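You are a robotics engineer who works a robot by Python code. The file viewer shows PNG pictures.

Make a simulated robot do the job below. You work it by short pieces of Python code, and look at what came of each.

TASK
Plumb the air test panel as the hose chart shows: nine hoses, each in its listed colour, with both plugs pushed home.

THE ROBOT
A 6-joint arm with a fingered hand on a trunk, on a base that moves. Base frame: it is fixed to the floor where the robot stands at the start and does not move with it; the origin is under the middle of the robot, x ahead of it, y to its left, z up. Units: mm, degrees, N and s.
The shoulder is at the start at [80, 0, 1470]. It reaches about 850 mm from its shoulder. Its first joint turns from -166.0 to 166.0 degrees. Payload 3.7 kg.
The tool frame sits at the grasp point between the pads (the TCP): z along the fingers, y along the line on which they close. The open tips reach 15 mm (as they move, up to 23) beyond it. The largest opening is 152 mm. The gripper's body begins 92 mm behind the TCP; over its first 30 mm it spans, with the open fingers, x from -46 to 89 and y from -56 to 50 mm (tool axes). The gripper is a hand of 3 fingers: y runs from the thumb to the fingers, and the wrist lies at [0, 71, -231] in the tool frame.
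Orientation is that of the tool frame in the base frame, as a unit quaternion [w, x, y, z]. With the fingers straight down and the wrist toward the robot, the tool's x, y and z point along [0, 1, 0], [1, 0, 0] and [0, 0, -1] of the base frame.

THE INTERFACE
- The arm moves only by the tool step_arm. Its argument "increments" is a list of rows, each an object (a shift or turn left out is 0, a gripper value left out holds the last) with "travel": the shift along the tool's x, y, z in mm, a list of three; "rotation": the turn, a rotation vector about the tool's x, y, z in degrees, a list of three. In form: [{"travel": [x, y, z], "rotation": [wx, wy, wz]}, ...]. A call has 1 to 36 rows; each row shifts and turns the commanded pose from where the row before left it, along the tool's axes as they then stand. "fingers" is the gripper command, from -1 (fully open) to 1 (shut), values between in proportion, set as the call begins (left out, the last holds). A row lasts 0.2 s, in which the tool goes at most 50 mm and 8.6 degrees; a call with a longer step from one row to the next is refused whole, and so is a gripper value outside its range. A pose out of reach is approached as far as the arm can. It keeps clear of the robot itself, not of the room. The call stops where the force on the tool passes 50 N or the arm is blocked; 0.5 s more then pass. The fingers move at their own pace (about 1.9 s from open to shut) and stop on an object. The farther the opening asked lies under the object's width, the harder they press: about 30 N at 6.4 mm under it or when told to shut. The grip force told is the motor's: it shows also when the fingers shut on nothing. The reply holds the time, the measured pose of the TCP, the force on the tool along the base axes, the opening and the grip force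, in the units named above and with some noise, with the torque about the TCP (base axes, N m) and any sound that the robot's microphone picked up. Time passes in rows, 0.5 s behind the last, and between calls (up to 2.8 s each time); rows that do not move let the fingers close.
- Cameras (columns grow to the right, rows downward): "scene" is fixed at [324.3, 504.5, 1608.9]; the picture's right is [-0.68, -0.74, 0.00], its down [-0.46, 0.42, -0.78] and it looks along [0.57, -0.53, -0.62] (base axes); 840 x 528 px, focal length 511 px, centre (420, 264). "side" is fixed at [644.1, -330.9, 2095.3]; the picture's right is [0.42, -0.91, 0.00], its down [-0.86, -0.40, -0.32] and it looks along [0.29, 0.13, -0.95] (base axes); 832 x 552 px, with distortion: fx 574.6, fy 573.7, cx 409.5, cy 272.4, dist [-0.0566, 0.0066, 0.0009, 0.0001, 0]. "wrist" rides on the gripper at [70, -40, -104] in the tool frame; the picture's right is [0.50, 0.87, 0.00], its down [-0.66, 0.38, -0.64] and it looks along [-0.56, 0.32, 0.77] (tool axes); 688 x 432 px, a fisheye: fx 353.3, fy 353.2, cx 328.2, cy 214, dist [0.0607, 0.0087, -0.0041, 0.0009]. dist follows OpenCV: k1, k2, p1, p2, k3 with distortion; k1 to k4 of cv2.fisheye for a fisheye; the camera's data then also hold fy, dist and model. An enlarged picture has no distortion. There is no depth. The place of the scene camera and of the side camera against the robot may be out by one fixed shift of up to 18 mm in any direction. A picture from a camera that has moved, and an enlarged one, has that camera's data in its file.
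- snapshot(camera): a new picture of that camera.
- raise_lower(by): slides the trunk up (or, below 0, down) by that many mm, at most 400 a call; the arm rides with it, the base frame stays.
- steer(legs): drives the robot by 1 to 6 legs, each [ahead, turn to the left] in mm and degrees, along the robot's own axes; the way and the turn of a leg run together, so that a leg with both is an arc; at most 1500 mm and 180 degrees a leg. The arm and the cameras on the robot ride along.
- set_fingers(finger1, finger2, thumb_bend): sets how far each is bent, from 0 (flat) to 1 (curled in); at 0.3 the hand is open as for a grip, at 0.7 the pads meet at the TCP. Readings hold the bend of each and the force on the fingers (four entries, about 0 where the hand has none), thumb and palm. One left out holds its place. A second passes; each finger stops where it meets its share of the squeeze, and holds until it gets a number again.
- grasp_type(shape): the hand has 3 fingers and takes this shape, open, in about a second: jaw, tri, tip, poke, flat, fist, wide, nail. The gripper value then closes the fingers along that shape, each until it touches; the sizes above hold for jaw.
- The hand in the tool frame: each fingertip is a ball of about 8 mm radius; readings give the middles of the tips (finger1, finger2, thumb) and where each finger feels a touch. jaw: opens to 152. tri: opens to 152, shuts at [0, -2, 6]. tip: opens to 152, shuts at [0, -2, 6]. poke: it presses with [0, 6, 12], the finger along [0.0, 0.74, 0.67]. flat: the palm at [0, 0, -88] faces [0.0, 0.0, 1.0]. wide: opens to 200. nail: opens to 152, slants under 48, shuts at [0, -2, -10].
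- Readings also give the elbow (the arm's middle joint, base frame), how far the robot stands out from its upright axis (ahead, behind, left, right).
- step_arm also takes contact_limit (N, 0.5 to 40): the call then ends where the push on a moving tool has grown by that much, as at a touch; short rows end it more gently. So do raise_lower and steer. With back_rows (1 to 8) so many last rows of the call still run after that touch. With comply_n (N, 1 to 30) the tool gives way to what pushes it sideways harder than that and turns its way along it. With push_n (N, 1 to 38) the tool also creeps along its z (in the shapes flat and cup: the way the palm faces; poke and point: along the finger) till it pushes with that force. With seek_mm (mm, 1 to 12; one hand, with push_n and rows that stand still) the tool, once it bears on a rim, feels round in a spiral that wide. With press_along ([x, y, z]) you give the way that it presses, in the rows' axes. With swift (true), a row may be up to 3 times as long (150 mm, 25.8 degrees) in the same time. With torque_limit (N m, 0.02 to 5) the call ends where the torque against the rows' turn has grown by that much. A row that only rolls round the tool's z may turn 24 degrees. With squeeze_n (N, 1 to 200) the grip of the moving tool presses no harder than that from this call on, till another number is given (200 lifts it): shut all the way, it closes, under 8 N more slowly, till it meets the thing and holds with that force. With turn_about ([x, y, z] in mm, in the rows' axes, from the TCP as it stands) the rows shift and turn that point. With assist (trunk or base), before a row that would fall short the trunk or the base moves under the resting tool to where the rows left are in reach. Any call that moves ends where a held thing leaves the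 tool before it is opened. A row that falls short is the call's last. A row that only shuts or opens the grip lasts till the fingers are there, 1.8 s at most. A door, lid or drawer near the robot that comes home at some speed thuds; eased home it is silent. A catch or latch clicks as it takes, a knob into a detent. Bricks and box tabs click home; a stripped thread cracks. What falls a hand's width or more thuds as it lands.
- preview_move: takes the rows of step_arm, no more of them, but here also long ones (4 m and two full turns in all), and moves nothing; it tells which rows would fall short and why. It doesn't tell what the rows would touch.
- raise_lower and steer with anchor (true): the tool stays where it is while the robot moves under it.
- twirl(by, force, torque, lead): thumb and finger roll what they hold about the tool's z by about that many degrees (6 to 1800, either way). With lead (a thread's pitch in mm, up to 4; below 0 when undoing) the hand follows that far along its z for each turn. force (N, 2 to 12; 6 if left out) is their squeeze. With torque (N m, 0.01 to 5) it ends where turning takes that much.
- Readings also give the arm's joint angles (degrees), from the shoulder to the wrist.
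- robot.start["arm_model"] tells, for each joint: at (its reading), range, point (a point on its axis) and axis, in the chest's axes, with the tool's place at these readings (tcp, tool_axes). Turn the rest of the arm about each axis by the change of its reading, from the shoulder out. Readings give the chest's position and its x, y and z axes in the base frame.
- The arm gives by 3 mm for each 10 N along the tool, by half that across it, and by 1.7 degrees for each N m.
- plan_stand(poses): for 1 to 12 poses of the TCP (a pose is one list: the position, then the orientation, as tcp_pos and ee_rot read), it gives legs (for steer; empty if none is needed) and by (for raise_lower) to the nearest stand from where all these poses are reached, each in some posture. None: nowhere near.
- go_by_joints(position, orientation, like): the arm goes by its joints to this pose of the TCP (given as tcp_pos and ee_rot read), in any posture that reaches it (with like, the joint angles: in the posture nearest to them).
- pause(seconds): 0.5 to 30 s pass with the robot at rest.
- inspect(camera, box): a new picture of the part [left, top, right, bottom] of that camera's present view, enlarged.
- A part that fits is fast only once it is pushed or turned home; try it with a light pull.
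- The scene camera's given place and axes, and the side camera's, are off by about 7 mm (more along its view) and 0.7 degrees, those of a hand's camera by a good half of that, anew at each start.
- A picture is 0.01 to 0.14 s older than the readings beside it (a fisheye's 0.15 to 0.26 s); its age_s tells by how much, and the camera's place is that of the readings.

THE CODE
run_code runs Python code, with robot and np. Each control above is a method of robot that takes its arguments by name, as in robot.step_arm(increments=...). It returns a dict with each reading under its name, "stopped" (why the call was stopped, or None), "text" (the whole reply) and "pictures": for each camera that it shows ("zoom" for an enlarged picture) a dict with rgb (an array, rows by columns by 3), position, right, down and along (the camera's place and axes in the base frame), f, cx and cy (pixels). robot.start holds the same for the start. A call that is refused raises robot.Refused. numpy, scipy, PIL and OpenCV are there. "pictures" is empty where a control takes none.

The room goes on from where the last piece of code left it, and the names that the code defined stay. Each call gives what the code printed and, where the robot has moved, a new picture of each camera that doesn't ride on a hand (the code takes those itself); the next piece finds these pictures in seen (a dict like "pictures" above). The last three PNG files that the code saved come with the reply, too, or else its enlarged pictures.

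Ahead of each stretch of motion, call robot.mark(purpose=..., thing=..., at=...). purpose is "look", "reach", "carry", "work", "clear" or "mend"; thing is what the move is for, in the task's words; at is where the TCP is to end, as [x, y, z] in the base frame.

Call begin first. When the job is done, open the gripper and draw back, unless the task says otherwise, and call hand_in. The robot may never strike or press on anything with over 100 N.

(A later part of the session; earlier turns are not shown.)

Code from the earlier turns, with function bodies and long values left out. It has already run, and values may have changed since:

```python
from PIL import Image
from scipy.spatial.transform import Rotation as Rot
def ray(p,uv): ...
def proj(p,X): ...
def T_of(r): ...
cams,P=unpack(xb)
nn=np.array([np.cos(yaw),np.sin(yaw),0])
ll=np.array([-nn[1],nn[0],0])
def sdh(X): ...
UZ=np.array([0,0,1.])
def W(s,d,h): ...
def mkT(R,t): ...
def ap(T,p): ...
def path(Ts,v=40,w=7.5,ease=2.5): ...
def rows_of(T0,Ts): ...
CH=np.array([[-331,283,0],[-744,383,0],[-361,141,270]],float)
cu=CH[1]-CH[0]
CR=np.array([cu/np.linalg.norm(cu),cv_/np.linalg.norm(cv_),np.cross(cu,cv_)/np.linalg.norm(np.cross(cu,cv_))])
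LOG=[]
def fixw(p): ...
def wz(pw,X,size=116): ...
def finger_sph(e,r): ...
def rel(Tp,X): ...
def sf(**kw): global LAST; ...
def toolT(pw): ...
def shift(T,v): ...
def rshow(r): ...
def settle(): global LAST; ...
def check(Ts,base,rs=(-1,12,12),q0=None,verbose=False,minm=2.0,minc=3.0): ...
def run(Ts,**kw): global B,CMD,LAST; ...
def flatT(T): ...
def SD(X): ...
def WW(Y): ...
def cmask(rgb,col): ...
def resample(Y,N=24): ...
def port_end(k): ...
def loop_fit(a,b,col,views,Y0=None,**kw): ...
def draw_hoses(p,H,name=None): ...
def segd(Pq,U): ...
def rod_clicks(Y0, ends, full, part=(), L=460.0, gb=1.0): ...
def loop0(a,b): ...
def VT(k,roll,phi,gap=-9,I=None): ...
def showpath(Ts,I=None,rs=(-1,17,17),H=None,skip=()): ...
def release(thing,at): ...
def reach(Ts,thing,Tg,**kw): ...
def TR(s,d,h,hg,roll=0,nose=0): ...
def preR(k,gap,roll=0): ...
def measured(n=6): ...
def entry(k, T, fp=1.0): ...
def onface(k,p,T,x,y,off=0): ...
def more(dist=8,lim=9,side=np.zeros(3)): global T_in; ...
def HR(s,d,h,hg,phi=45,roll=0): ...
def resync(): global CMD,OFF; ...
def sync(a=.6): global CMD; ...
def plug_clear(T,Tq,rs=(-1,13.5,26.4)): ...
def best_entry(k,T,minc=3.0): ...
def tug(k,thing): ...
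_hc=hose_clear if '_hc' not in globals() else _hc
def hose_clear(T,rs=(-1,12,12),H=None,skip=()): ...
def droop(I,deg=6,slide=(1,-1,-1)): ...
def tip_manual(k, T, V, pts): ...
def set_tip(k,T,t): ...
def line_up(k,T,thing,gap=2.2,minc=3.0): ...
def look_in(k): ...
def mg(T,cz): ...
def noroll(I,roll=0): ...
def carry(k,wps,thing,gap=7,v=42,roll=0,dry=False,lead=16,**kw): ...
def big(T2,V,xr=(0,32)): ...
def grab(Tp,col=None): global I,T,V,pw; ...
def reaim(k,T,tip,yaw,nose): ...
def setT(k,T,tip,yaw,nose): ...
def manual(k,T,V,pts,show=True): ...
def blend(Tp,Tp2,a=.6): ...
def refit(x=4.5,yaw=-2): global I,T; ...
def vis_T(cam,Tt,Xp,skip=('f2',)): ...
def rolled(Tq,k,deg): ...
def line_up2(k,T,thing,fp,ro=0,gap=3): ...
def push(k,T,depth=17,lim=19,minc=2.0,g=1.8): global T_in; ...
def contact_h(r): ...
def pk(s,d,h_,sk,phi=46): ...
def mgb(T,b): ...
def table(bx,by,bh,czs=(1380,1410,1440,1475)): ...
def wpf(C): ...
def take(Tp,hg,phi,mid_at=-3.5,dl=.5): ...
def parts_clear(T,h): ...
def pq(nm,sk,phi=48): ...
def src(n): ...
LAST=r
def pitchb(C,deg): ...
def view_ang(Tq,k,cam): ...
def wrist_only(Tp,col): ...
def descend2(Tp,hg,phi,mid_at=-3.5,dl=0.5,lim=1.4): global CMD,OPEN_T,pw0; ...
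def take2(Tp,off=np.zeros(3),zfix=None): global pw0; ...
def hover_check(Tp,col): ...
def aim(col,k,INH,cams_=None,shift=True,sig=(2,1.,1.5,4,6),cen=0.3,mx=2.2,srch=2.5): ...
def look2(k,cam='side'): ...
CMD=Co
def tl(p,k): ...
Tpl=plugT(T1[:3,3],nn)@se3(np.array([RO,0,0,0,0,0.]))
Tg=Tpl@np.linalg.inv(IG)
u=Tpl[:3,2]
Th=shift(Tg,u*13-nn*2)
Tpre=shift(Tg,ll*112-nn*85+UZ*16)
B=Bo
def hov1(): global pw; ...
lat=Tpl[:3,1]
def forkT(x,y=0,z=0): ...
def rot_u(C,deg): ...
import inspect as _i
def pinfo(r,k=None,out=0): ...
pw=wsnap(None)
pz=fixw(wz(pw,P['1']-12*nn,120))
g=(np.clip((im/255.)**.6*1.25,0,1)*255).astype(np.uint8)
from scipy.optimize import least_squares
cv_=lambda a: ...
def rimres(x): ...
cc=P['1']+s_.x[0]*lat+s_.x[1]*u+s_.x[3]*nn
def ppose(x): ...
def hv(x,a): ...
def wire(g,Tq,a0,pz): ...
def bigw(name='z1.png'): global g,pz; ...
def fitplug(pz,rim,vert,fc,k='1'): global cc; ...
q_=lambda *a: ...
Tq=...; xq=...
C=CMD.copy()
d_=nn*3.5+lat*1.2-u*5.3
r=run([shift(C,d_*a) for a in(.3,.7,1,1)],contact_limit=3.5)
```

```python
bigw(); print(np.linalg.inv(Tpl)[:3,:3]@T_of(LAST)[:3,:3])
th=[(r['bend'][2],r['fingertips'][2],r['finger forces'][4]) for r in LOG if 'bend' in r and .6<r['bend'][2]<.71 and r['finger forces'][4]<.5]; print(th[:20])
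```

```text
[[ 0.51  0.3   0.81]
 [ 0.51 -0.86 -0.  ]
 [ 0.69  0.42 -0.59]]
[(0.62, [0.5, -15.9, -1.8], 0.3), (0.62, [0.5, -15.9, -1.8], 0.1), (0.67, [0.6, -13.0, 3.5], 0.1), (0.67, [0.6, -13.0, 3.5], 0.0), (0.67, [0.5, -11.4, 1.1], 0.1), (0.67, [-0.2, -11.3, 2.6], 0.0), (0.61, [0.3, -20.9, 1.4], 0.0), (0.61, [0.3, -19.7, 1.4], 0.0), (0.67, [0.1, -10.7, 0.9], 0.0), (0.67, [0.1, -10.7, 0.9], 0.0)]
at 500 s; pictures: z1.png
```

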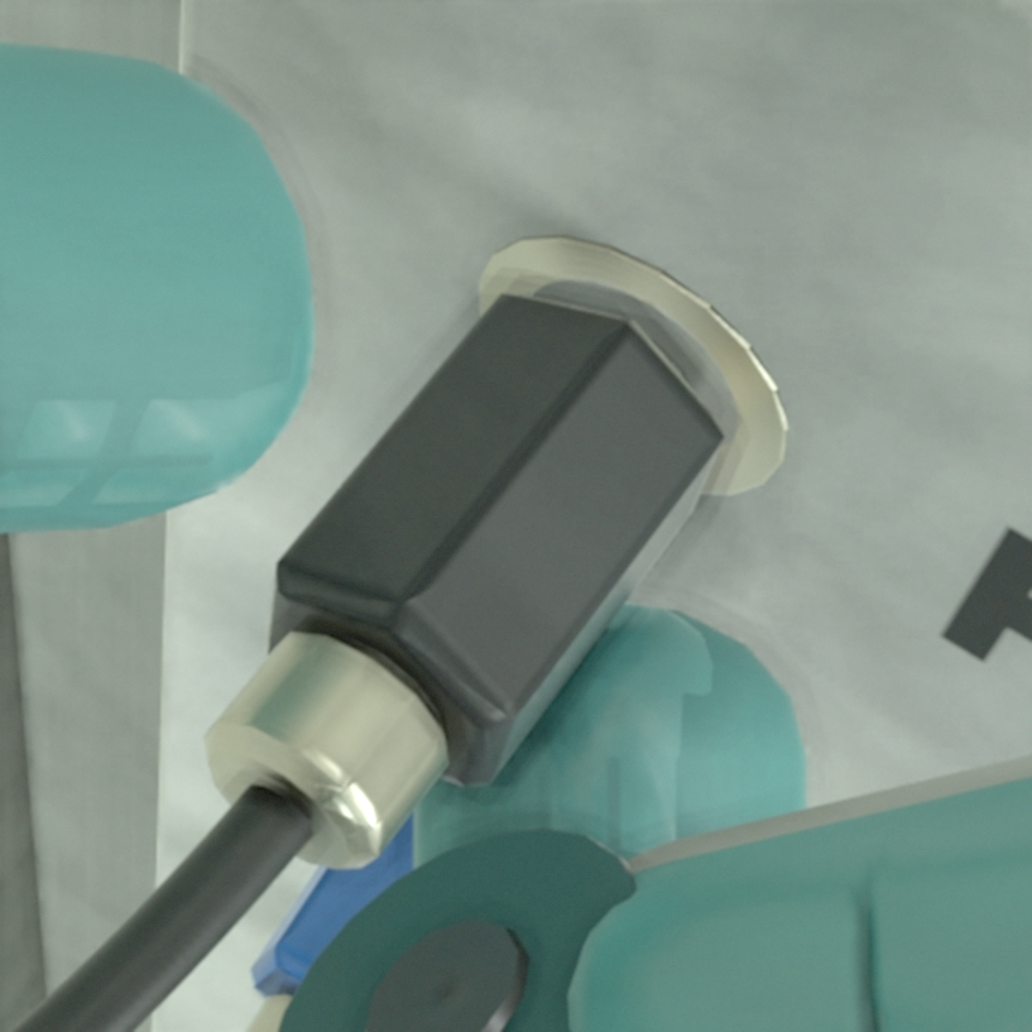

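```python
r=sf(finger2=0.78,thumb_bend=0.642); rshow(r); settle(); resync(); print(LAST.get('touch'),LAST['bend'],LAST['finger forces'],np.round(np.array(LAST['mean force'])@np.array([nn,lat,u]).T,1))
hov1()
```

```text
stop:  | F(n,l,z) [ 0.06 -1.02 -0.6 ] | grip 13.3 13.2 | tips [[-14.1, 8.3, 4.8], [0.8, -13.0, -0.8]] | ['mean force: [-0.29, -1.44, 0.27]', 'touch: [-, [-10.7, 2.6, 5.5], [-2.8, -8.5, -0.5]]']
offset [-1.   0.5  1.8] [-0.1 -0.2  0.1]
[None, [-10.9, 3.0, 5.3], [-2.6, -7.9, 1.1]] [1.0, 0.66, 0.65] [0.0, 13.1, 0.0, 0.1, 13.2, 0.1] [ 0.  -0.8 -0.7]
read [[-3.8, -15.5, 3.4], [-7.1, 8.8, 7.4]]
cam [[-5.1, -14.7, 2.7], [-8.4, 9.6, 6.8]]
cmd [[-2.8, -14.6, 1.6], [-6.2, 9.7, 5.8]]
port off [-2.19  2.16]
at 502 s; pictures: scene, side, w0.png, m1.png
```

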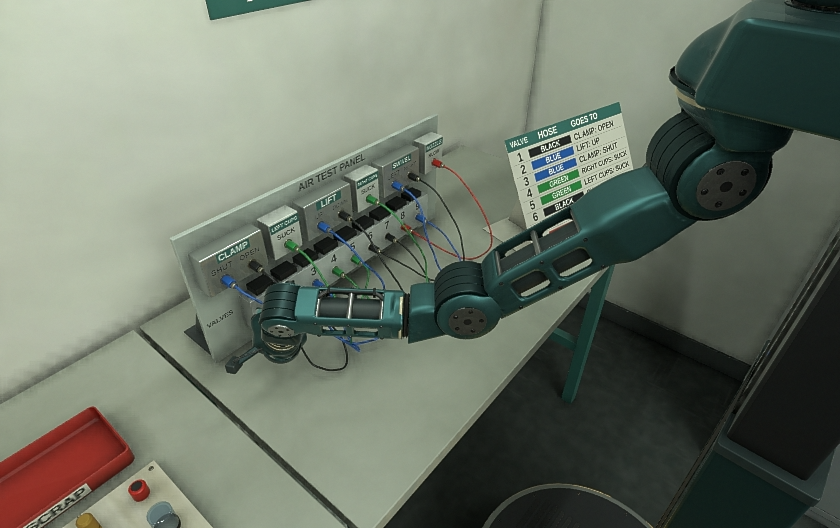

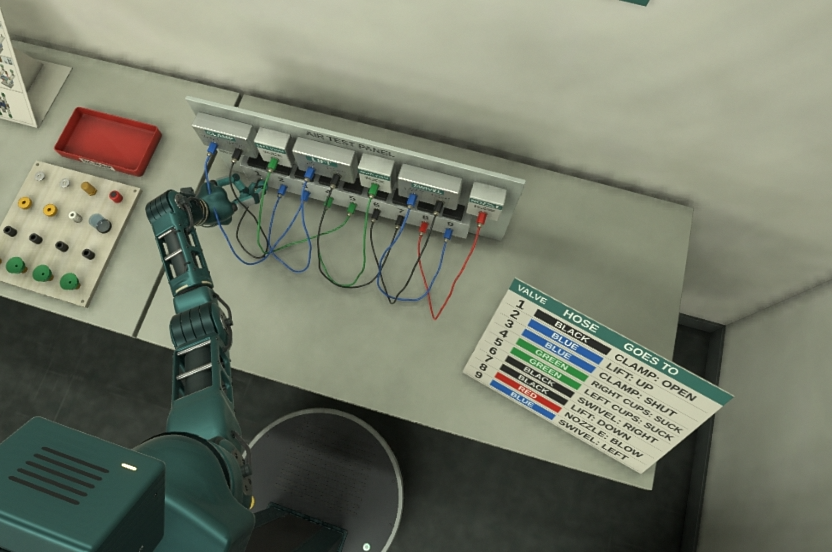

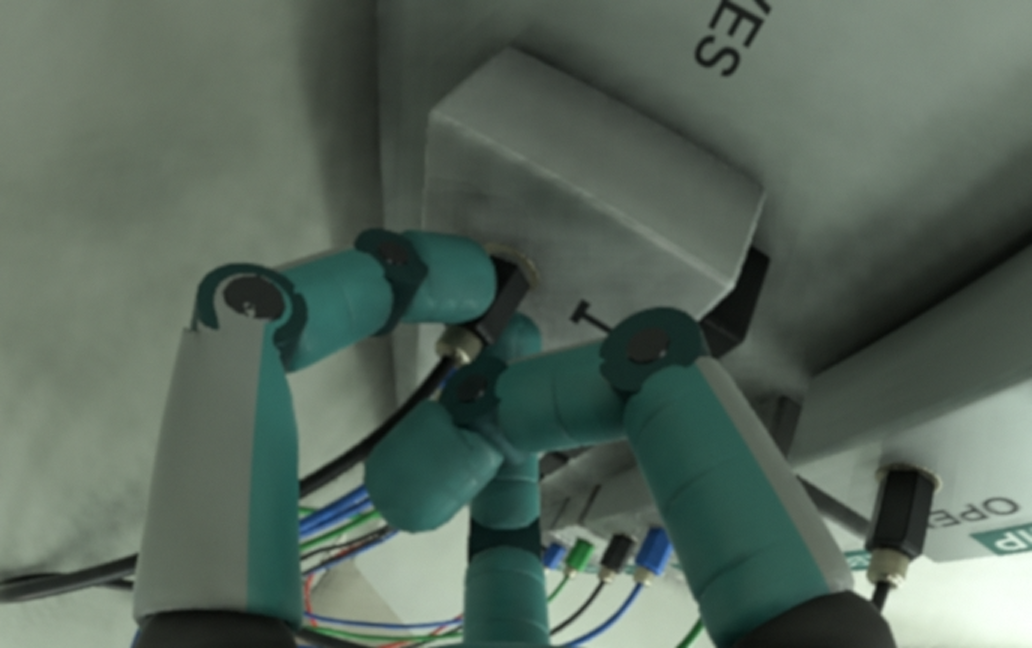

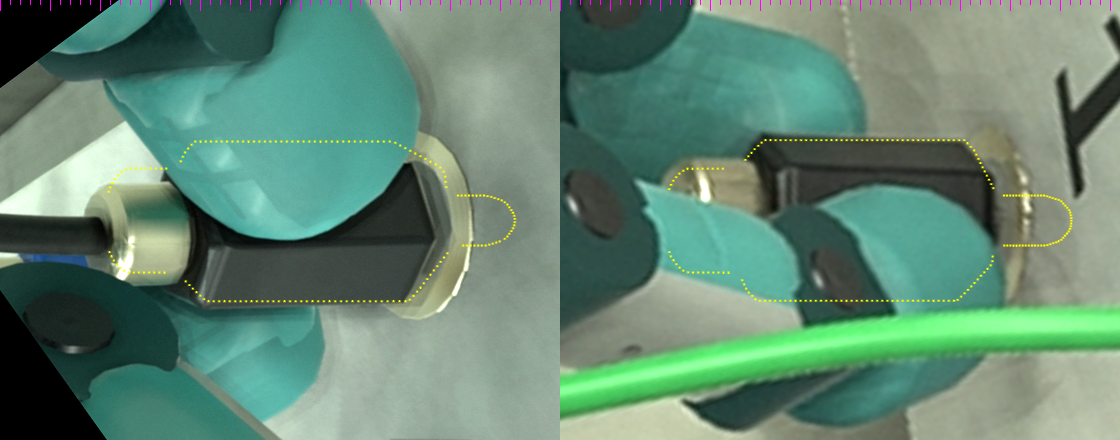

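```python
T_al=T_of(LAST); C=CMD.copy()
robot.mark(purpose='mend',thing='draw the black plug clear of valve 1 if it is free',at=[float(a) for a in (T_al[:3,3]-nn*11)])
r=run([shift(C,-nn*a+(-u*.7-lat*.2)*min(1,a/1.5)) for a in np.arange(1,12.1,1)],contact_limit=8); rshow(r); print(r['text'][:300]); settle(); resync()
print('moved',((T_of(LAST)[:3,3]-T_al[:3,3])@np.array([nn,lat,u]).T).round(1),np.round(np.array(LAST['mean force'])@np.array([nn,lat,u]).T,1),LAST.get('touch'),LAST['finger forces'])
hov1()
```

```text
STOPPED stopped in row 8: the force on the tool changed by as much as was asked; the commanded pose now lies on the row's line, as far along as the tool got
stop: stopped in row 8: the force on the tool changed by as much a | F(n,l,z) [1.94 0.13 0.6 ] | grip 12.5 13.1 | tips [[-14.1, 8.1, 6.5], [-0.4, -11.8, -0.3]] | ['touch: [-, [-11.4, 4.1, 4.7], [-4.0, -8.3, 3.6]]']
time_s: 503.6
tcp_pos: [1028.7, 225.8, 930.7]
ee_rot: [0.411, 0.721, 0.436, 0.349]
ft_force: [1.9, 0.4, 0.6]
moment: [0.01, -0.04, 0.03]
finger_gap: 35.0
finger_force: 12.6
shape: fingers
bend: [1.0, 0.66, 0.65]
finger forces: [0.0, 12.5, 0.0, 0.0, 13.1, 0.1]
fingertips: [[-18.7, -11.0, -46.6], [-14
offset [ 0.1 -0.  -0.3] [-0.1 -0.1 -0.3]
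moved [-1.4  0.2 -2.1] [ 3.1 -0.   0.1] [None, [-11.5, 4.6, 4.7], [-3.8, -8.8, 2.5]] [0.1, 12.8, 0.0, 0.0, 13.1, 0.0]
read [[-4.0, -15.2, 0.2], [-8.5, 9.0, 5.4]]
cam [[-2.9, -14.6, 2.2], [-7.4, 9.6, 7.3]]
cmd [[-4.0, -15.4, 0.4], [-8.6, 8.7, 5.6]]
port off [-0.97  1.24]
at 504 s; pictures: scene, side, w0.png, m1.png
```

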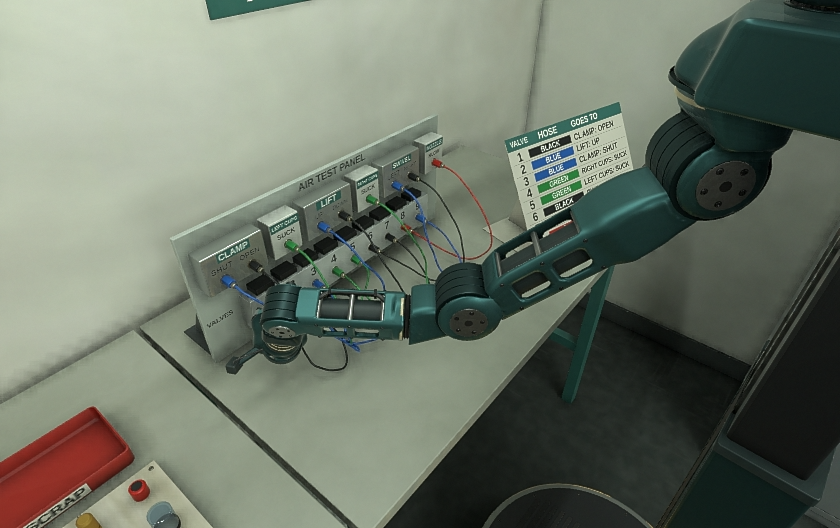

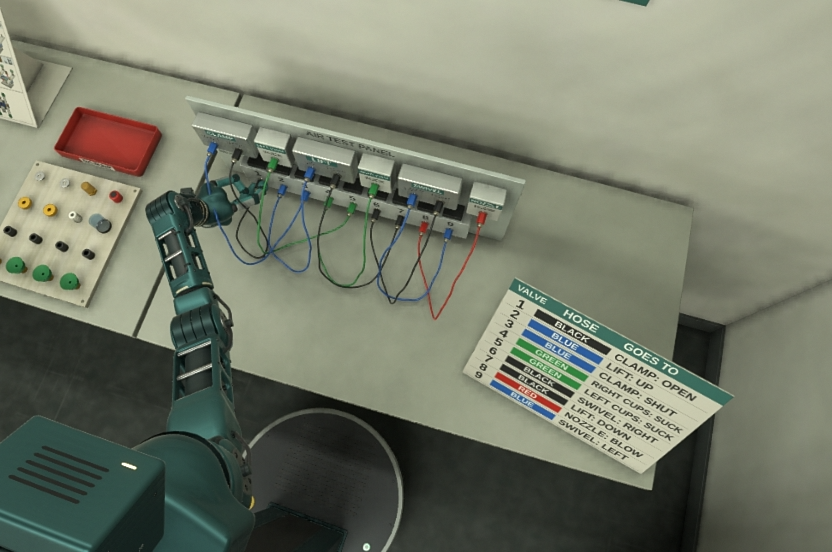

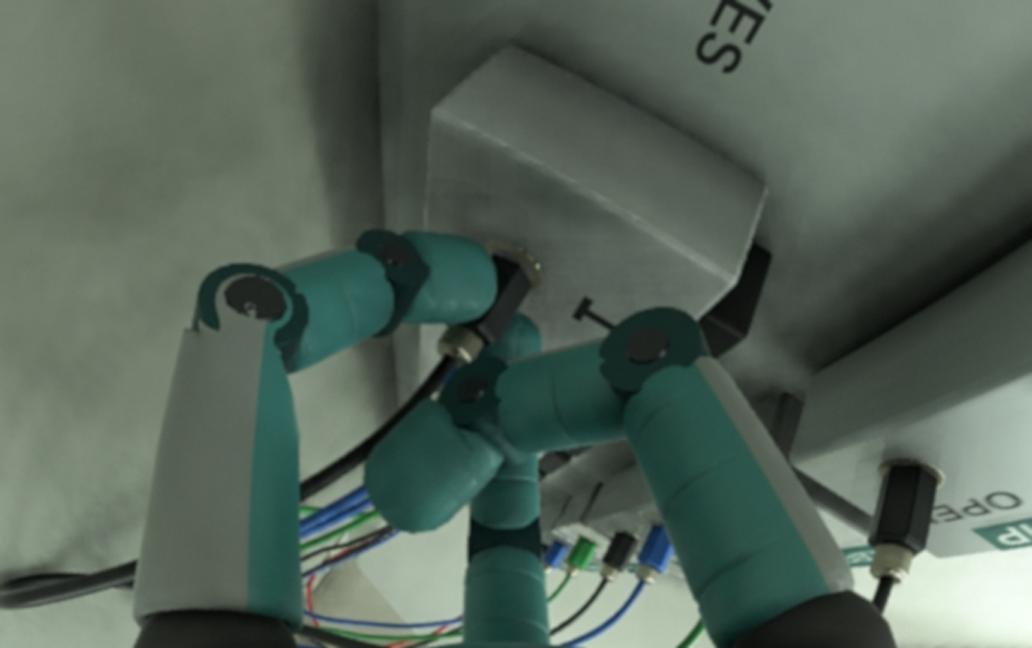

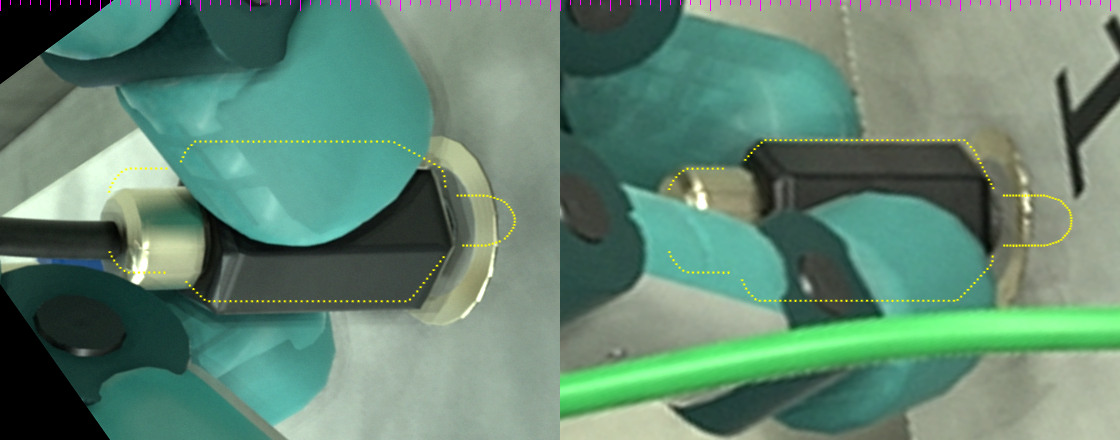

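```python
C=CMD.copy()
r=run([shift(C,-nn*a) for a in np.arange(1.5,12.1,1.05)],contact_limit=8.7); rshow(r); settle(); resync()
print('moved',((T_of(LAST)[:3,3]-T_al[:3,3])@np.array([nn,lat,u]).T).round(1),np.round(np.array(LAST['mean force'])@np.array([nn,lat,u]).T,1),LAST.get('touch'),LAST['finger forces'])
hov1()
```

```text
stop:  | F(n,l,z) [-0.04  0.41  0.4 ] | grip 13.3 13.3 | tips [[-14.1, 8.1, 6.5], [-0.4, -11.8, -0.3]] | ['touch: [-, [-11.3, 4.4, 4.9], [-3.9, -8.0, 2.3]]', 'heard: pop']
offset [-1.7  0.6 -0.5] [-0.1  0.1 -0.6]
moved [-15.2   0.8  -1.8] [-0.2  0.2 -0.1] [None, [-10.8, 3.7, 4.9], [-3.1, -8.0, 2.8]] [0.0, 13.3, 0.0, 0.1, 13.3, 0.0]
read [[-17.9, -14.6, 0.5], [-22.3, 9.6, 5.7]]
cam [[-19.0, -15.9, 2.0], [-23.5, 8.2, 7.2]]
cmd [[-16.0, -15.4, 0.4], [-20.6, 8.7, 5.6]]
port off [0.43 2.13]
at 507 s; pictures: scene, side, w0.png, m1.png
```

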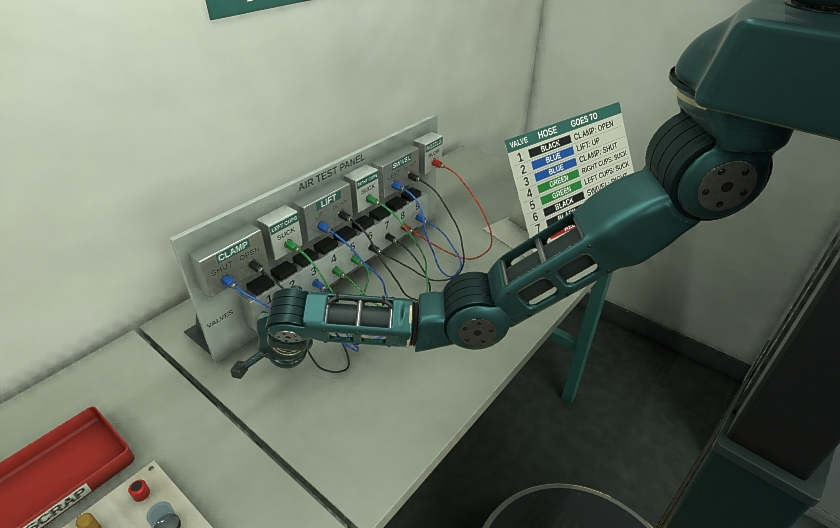

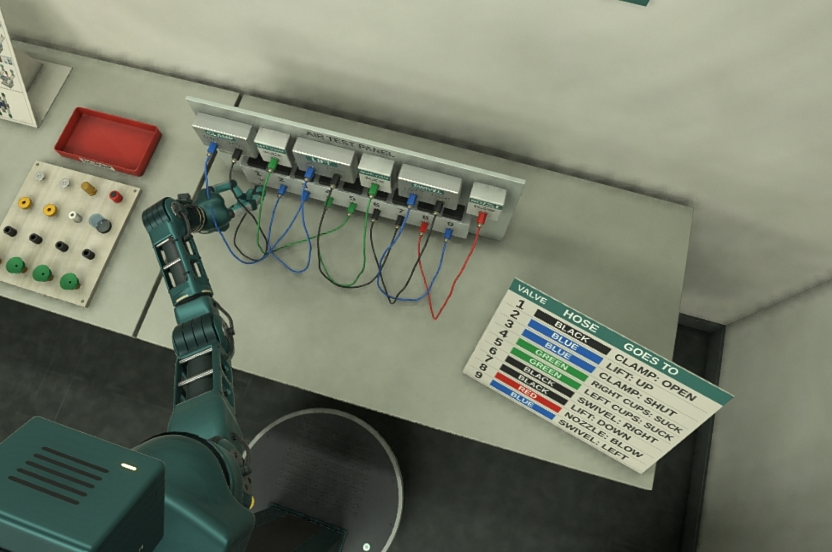

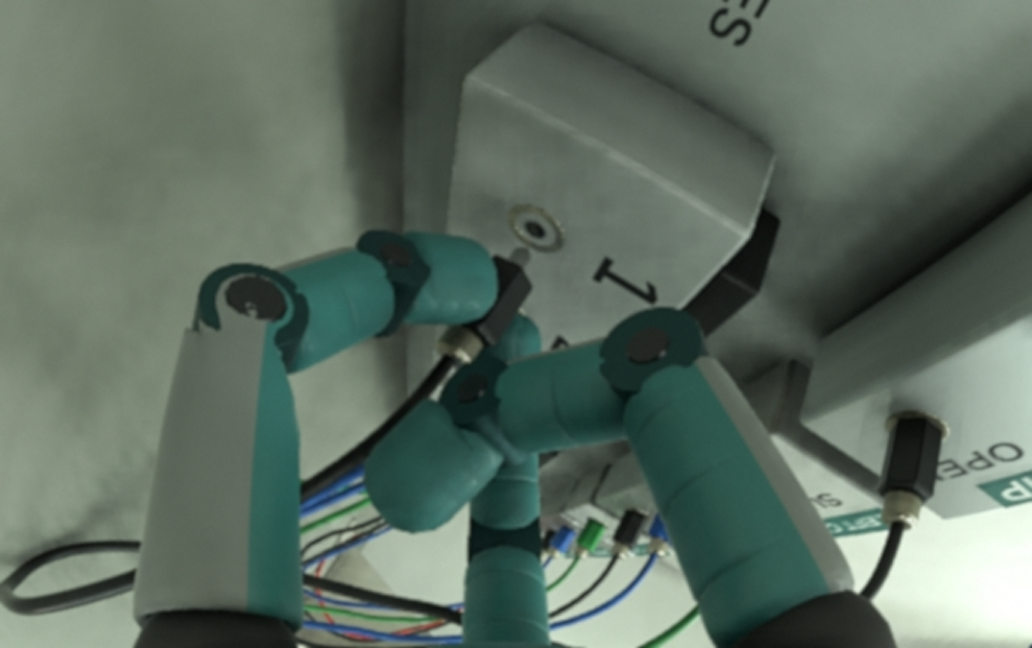

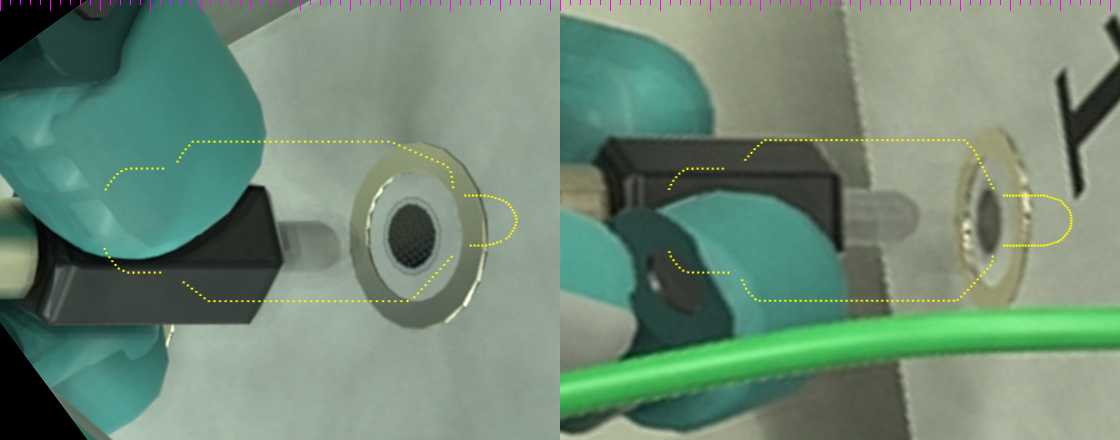

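```python
C=CMD.copy(); Tb=T_of(LAST)
robot.mark(purpose='mend',thing='push the black plug home in valve 1',at=[float(a) for a in (Tb[:3,3]+nn*17-UZ)])
cor=lat*.85-u*.65
Ts=[shift(C,nn*a+cor*min(1,a/4)-ll*1.5*np.clip((a-17)/9,0,1)) for a in (2,4,6,8,10,12,14,16,18,20,22,24,25.5,26.5)]
r=run(Ts,contact_limit=12.5); rshow(r); T_in=T_of(r); resync()
print('went',((T_in[:3,3]-Tb[:3,3])@np.array([nn,ll,UZ]).T).round(1),r['finger forces'])
hov1()
```

```text
STOPPED stopped in row 14: the force on the tool changed by as much as was asked; the commanded pose now lies on the row's line, as far along as the tool got
stop: stopped in row 14: the force on the tool changed by as much  | F(n,l,z) [-5.4   0.36 -0.3 ] | grip 13.6 14.2 | tips [[-14.0, 8.9, 5.0], [0.1, -11.1, -1.8]] | ['touch: [-, [-12.2, 3.4, 5.0], [-4.1, -7.0, 3.9]]', 'heard: snap']
offset [0. 0. 0.] [0. 0. 0.]
went [19.5  0.2 -1.2] [0.0, 13.6, 0.1, 0.2, 14.2, 0.0]
read [[0.6, -14.3, 1.1], [-3.6, 10.2, 6.5]]
cam [[-0.5, -15.0, 2.8], [-4.7, 9.4, 8.2]]
cmd [[0.6, -14.3, 1.1], [-3.6, 10.2, 6.5]]
port off [1.11 0.38]
at 510 s; pictures: scene, side, w0.png, m1.png
```

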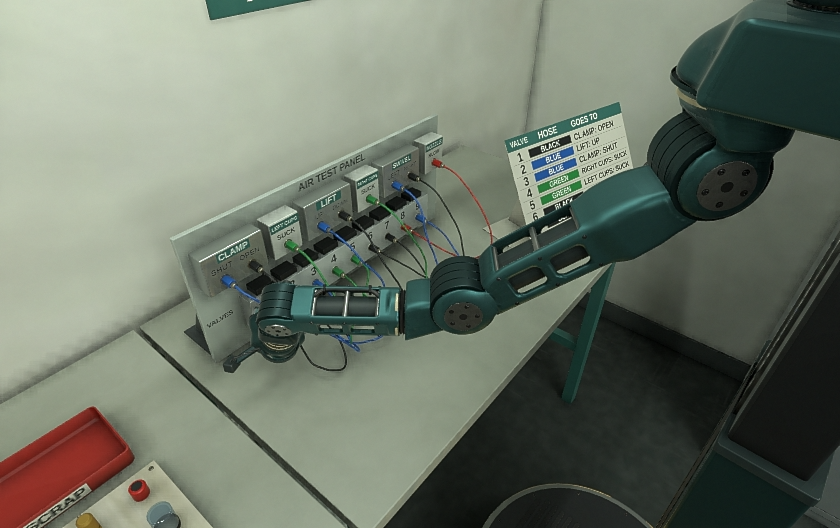

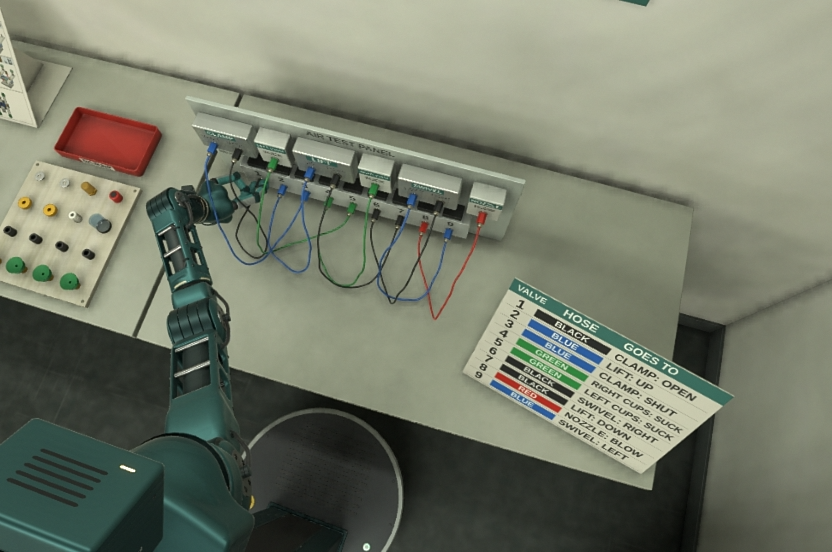

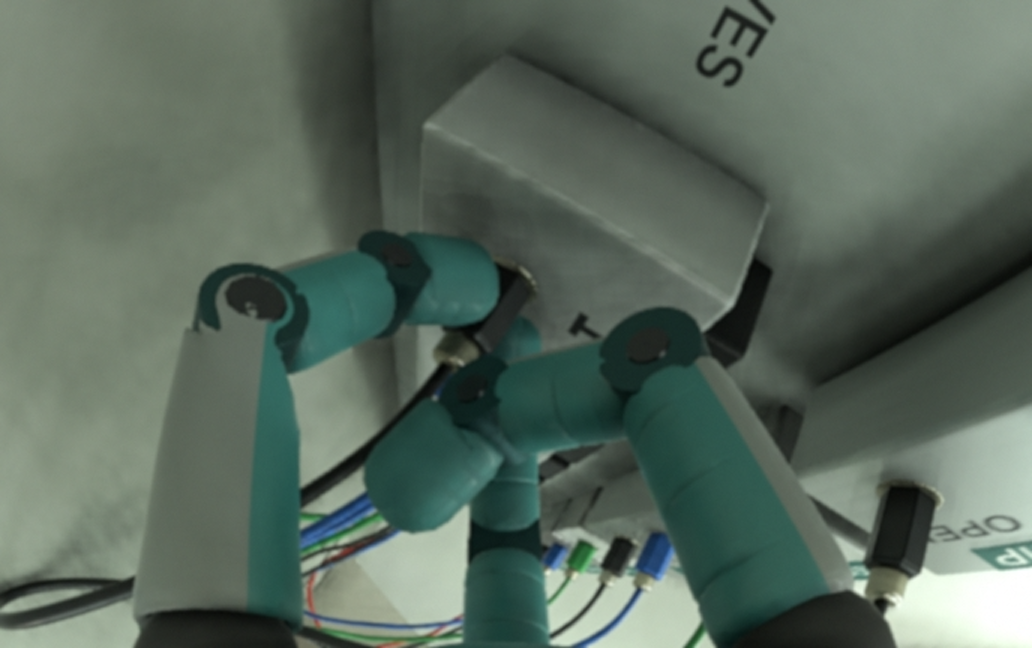

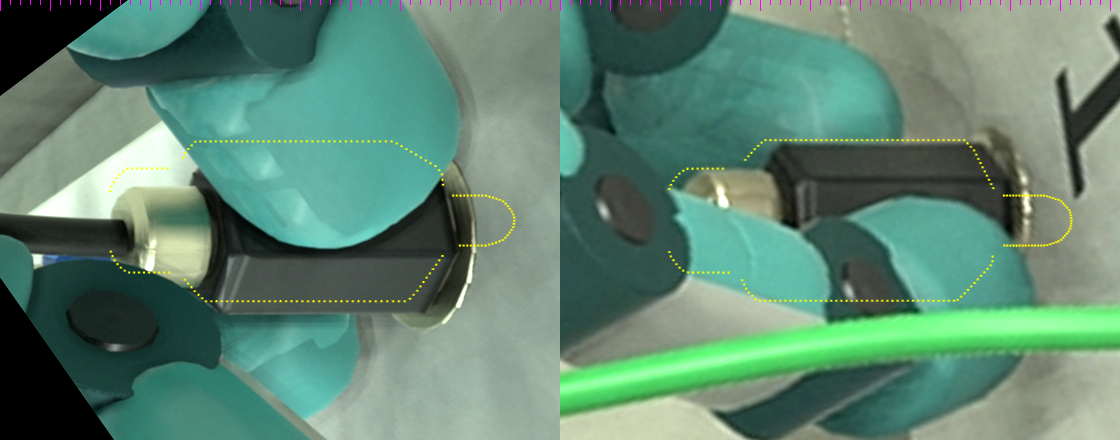

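```python
robot.mark(purpose='work',thing='light pull on the black plug in valve 1',at=[float(a) for a in T_of(LAST)[:3,3]])
C=CMD.copy()
r=run([shift(C,(-nn*5.6+ll*.7)*a) for a in(.35,.7,1,1,1)]); rshow(r); resync(); print(np.round(np.array(r['mean force'])@np.array([nn,ll,UZ]).T,1))
hov1()
```

```text
stop:  | F(n,l,z) [4.37 0.9  0.3 ] | grip 12.3 12.9 | tips [[-14.0, 8.9, 5.0], [-0.9, -11.9, -0.9]] | ['mean force: [3.67, 1.5, 0.13]', 'touch: [-, [-11.8, 3.8, 5.7], [-4.2, -7.4, 2.8]]']
offset [ 3.7 -1.1  0.5] [ 0.1 -0.1  0.6]
[3.8 1.  0.1]
read [[-1.2, -14.9, 1.1], [-5.5, 9.7, 5.0]]
cam [[-1.5, -16.1, 2.8], [-5.9, 8.5, 6.7]]
cmd [[-5.0, -13.8, 1.6], [-9.2, 10.9, 5.5]]
port off [0.85 0.17]
at 512 s; pictures: scene, side, w0.png, m1.png
```

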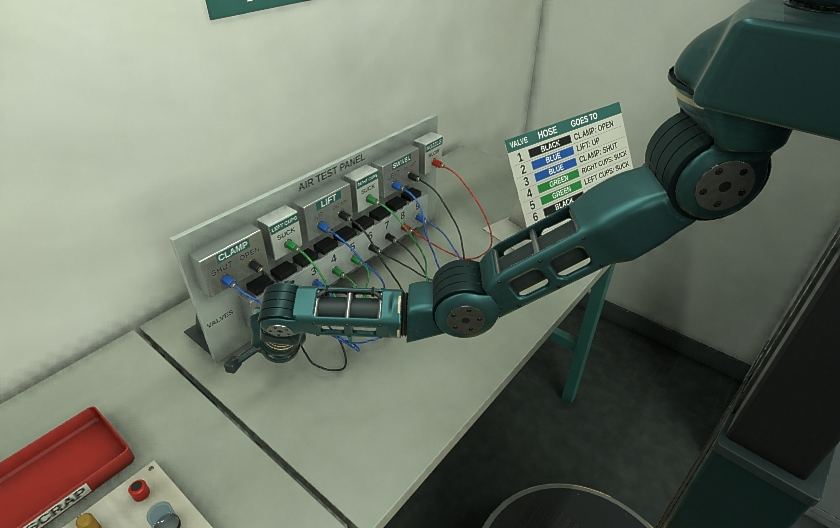

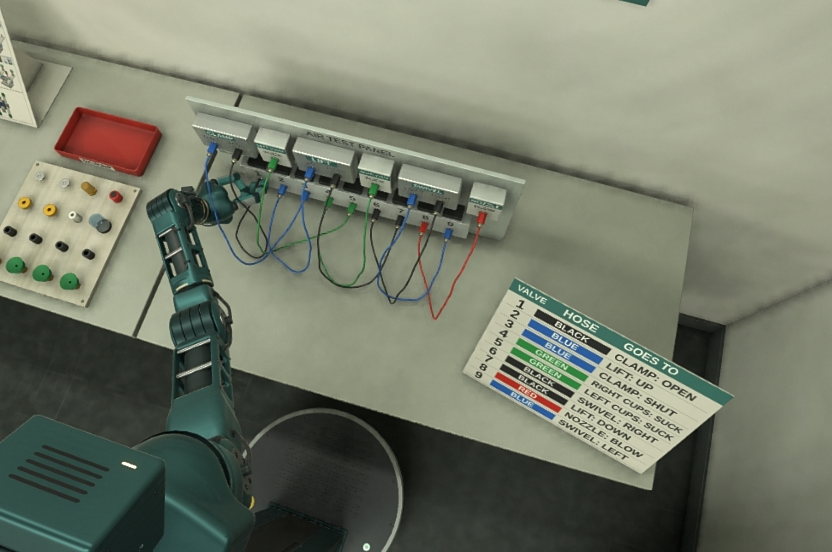

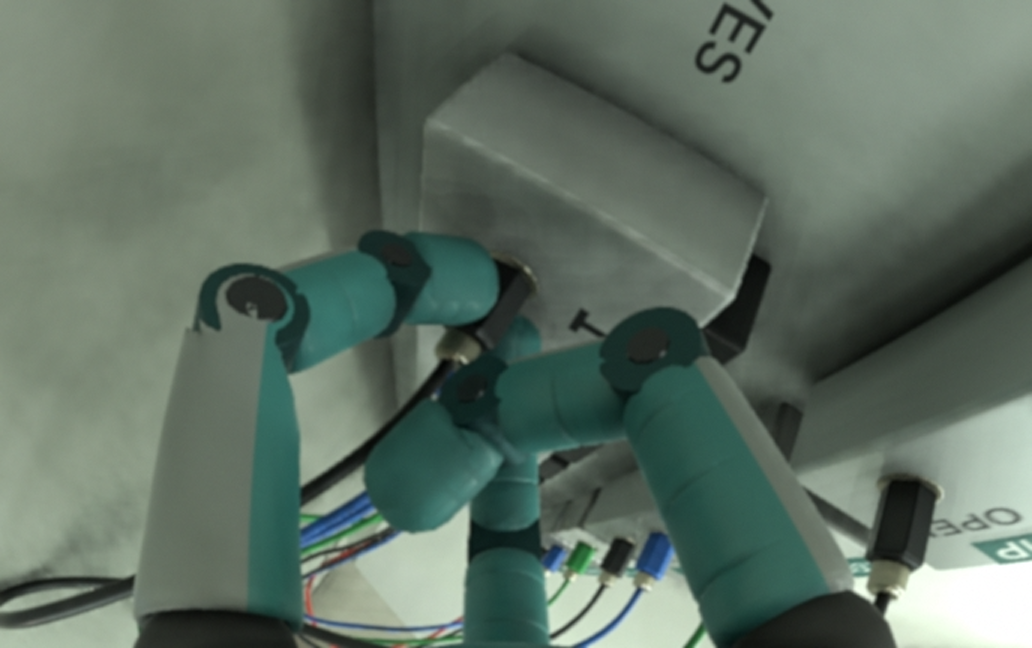

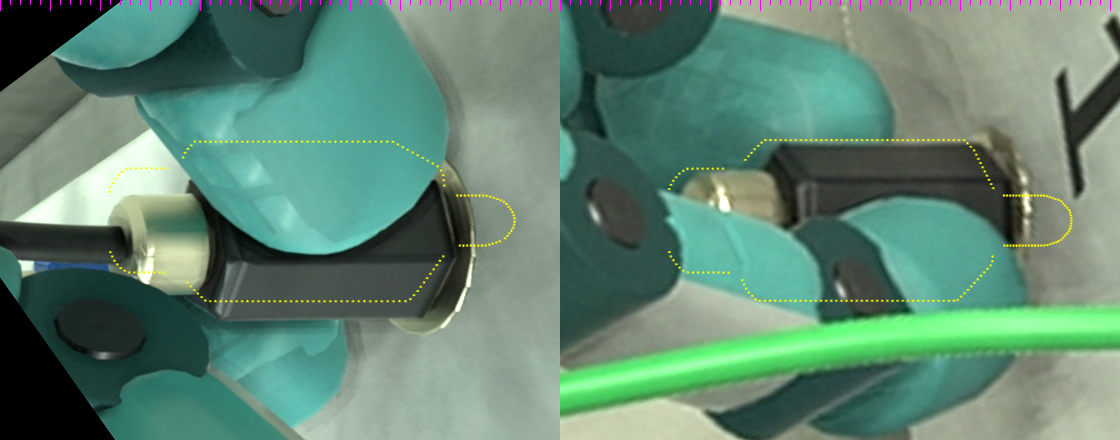

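```python
robot.mark(purpose='clear',thing='let go of the black plug in valve 1',at=[float(a) for a in T_of(LAST)[:3,3]])
r=sf(finger2=0.64,thumb_bend=0.57); rshow(r); sync()
hov1()
for nm,T_ in (('now',CMD),('Tg',Tg),('Th',Th),('Tpre',Tpre)): print(nm,sdh(T_[:3,3]),Rot.from_matrix(T_[:3,:3]@CMD[:3,:3].T).as_rotvec(degrees=True).round(1))
```

```text
stop:  | F(n,l,z) [ 0.69 -0.1  -0.5 ] | grip 0.0 0.0 | tips [[-18.0, 11.4, 5.3], [-0.4, -29.2, -0.4]] | ['mean force: [1.37, 0.14, 0.28]']
sync [ 1.7 -0.5  0.4] [0.1 0.1 0.6] F [ 0.7  0.  -0.5]
read [[-4.2, -18.6, -0.4], [-12.2, 25.3, -1.7]]
cam [[-5.5, -17.8, 1.3], [-13.5, 26.0, -0.1]]
cmd [[-4.3, -18.6, -0.4], [-12.1, 25.3, -1.7]]
port off [-0.02 -2.76]
now [228.27  15.63  81.1 ] [0. 0. 0.]
Tg [229.2   18.43  84.53] [ 0.2 -0.2  0.4]
Th [238.23  20.43  93.89] [ 0.2 -0.2  0.4]
Tpre [341.2  103.43 100.53] [ 0.2 -0.2  0.4]
at 512 s; pictures: scene, side, w0.png, m1.png
```

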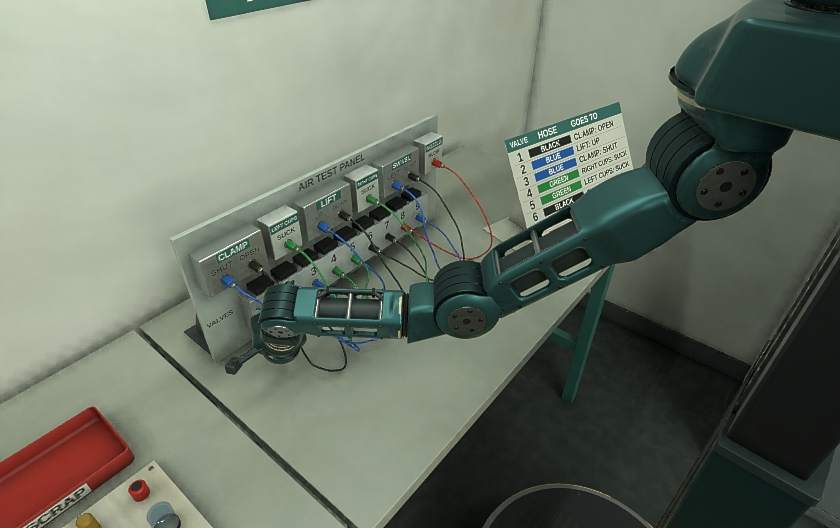

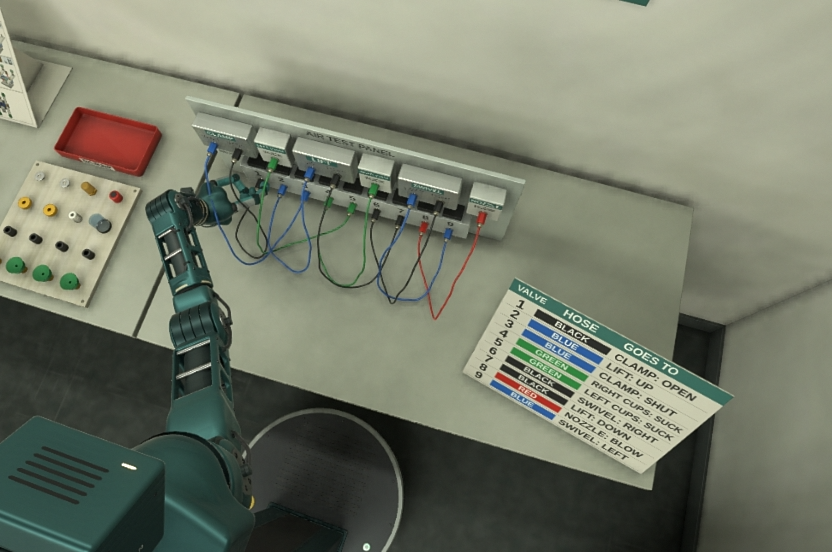

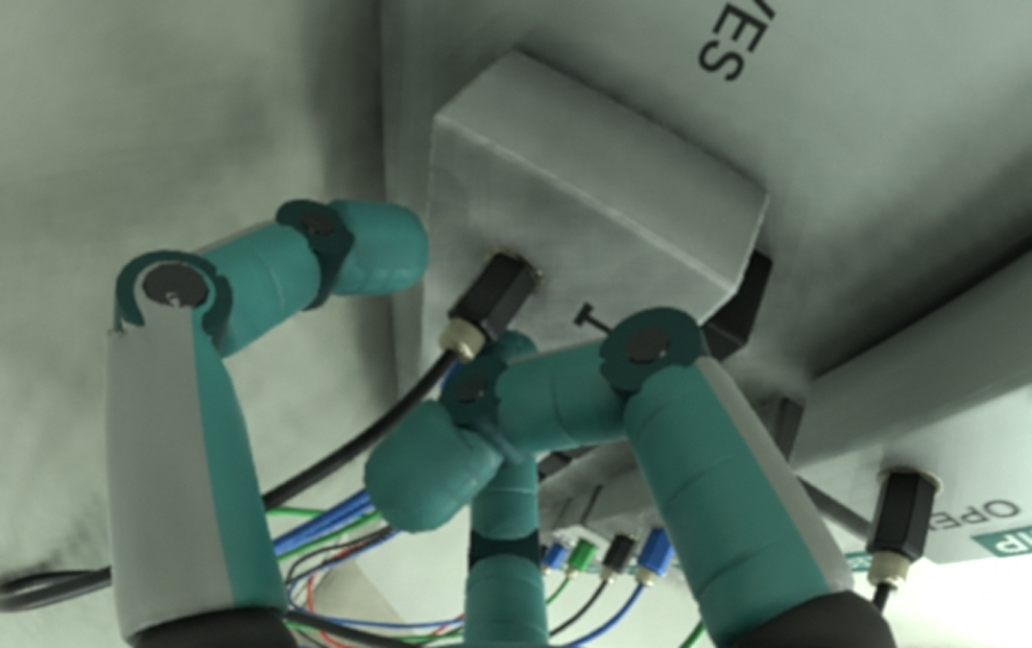

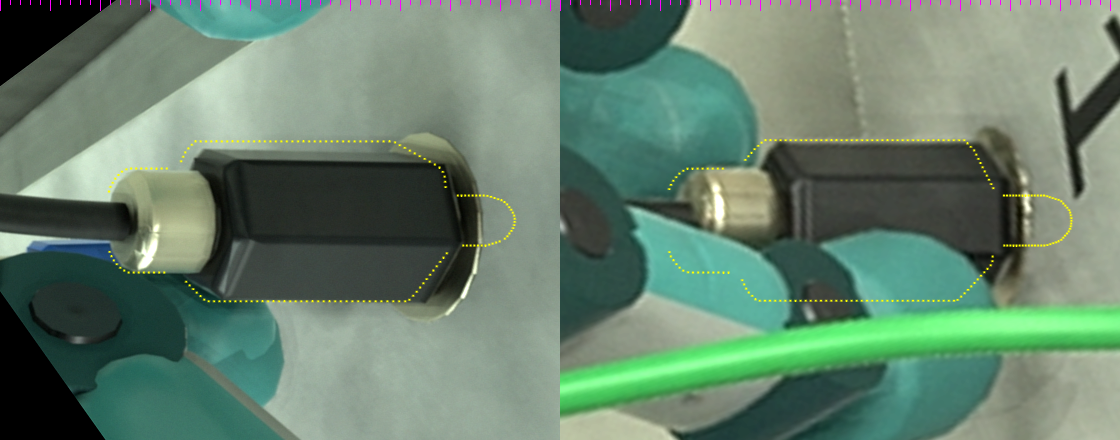

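```python
over={'cv_','g','o','s_','cc','fc','pts','rim','im','c','sg','best','th','cor','d_','fn','p','a','q_','hv','wire','pz','x0','y0','res_','im2','c_','tl_','ps','Tq','xq','crop_'}
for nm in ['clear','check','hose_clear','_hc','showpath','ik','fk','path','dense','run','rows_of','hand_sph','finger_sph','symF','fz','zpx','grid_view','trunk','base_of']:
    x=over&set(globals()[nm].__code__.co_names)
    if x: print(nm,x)
print(np.round((np.array(CH)-CH[0])@CR.T,1),np.linalg.norm(cu))
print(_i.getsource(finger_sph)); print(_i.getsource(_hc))
```

```text
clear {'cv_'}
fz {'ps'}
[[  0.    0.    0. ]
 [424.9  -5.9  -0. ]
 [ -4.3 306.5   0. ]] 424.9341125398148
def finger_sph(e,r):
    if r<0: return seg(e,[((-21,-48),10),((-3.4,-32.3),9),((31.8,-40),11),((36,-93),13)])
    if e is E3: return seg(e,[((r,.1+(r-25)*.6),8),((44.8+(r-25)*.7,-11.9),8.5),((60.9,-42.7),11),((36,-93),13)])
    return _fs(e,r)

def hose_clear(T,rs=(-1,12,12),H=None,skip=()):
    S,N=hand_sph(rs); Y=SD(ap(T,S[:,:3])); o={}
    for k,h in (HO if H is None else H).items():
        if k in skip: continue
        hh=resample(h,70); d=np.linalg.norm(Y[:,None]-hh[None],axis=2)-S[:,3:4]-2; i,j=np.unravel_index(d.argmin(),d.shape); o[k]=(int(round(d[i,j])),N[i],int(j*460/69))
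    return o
at 512 s; pictures: none, as the robot has not moved
```

```python
cv_=np.array(CH[2])-np.array(CH[0])
C=CMD.copy(); at=lambda s,d,h,T_=C: mkT(T_[:3,:3],W(s,d,h))
T1=shift(C,u*17-nn*4-lat*.5); T2=at(272,42,102); T3=at(341,103,104); T4=at(375,150,160); T5=at(385,215,235)
way=[C,T1,T2,T3,T4,T5]; TsA=path(way,v=22,w=6)
check(TsA,B,(-1,17,25))
showpath(path(way,v=30,w=6),I=np.eye(4),rs=(-1,17,25))
print('open'); showpath([T3,T4,T5],I=np.eye(4),rs=(84,84,84))
print(robot.preview_move(increments=rows_of(CMD,way[1:]))['text'])
```

```text
OK rows 18 margin (2.8, 17, [-69.0, 51.0, 68.0, -28.0, -112.0, 87.0]) jump 5.3 {'manif': (8.4, 'f2', 0)}
[232.  16.  86.] 59 m 37 ((8.6, 'f2'), 'manif') {'3': (-26, 'palm', 346), '1': (10, 'f2', 0), 'P1': (-1, 'f2')}
[244.  22.  96.] 59 m 36 ((14.0, 'f2'), 'manif') {'3': (-20, 'palm', 353), '1': (11, 'f2', 366), 'P1': (8, 'f2')}
[267.  38. 102.] 59 m 34 ((30.2, 'f2'), 'manif') {'3': (-12, 'palm', 346)}
[290.  56. 103.] 59 m 34 ((49.2, 'f2'), 'manif') {'3': (2, 'f2', 346)}
[312.  74. 103.] 59 m 34 ((55.7, 'th'), 'table') {'3': (12, 'f2', 346)}
[333.  94. 104.] 59 m 34 ((56.1, 'th'), 'table') {}
[351. 114. 110.] 59 m 33 ((62.3, 'th'), 'table') {}
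[365. 129. 130.] 59 m 28 ((82.4, 'th'), 'table') {}
[373. 144. 153.] 59 m 23 ((105.3, 'th'), 'table') {}
[377. 163. 174.] 59 m 17 ((127.0, 'th'), 'table') {}
[380. 181. 196.] 59 m 11 ((148.6, 'th'), 'table') {}
[383. 200. 218.] 59 m 6 ((170.2, 'th'), 'table') {}
[384. 211. 231.] 59 m 3 ((183.3, 'th'), 'table') {}
[385. 215. 235.] 59 m 2 ((187.6, 'th'), 'table') {}
open
[341. 103. 104.] 59 m 34 ((5.8, 'th'), 'table') {'3': (9, 'f2', 333)}
[375. 150. 160.] 59 m 21 ((61.8, 'th'), 'table') {}
[385. 215. 235.] 59 m 2 ((136.8, 'th'), 'table') {}
every row is in reach
fingertips at the last pose, as now bent (base frame): [[758.0, 352.0, 1091.0], [811.0, 331.0, 1089.0], [800.0, 360.0, 1059.0]]
at 512 s; pictures: scene, side
```

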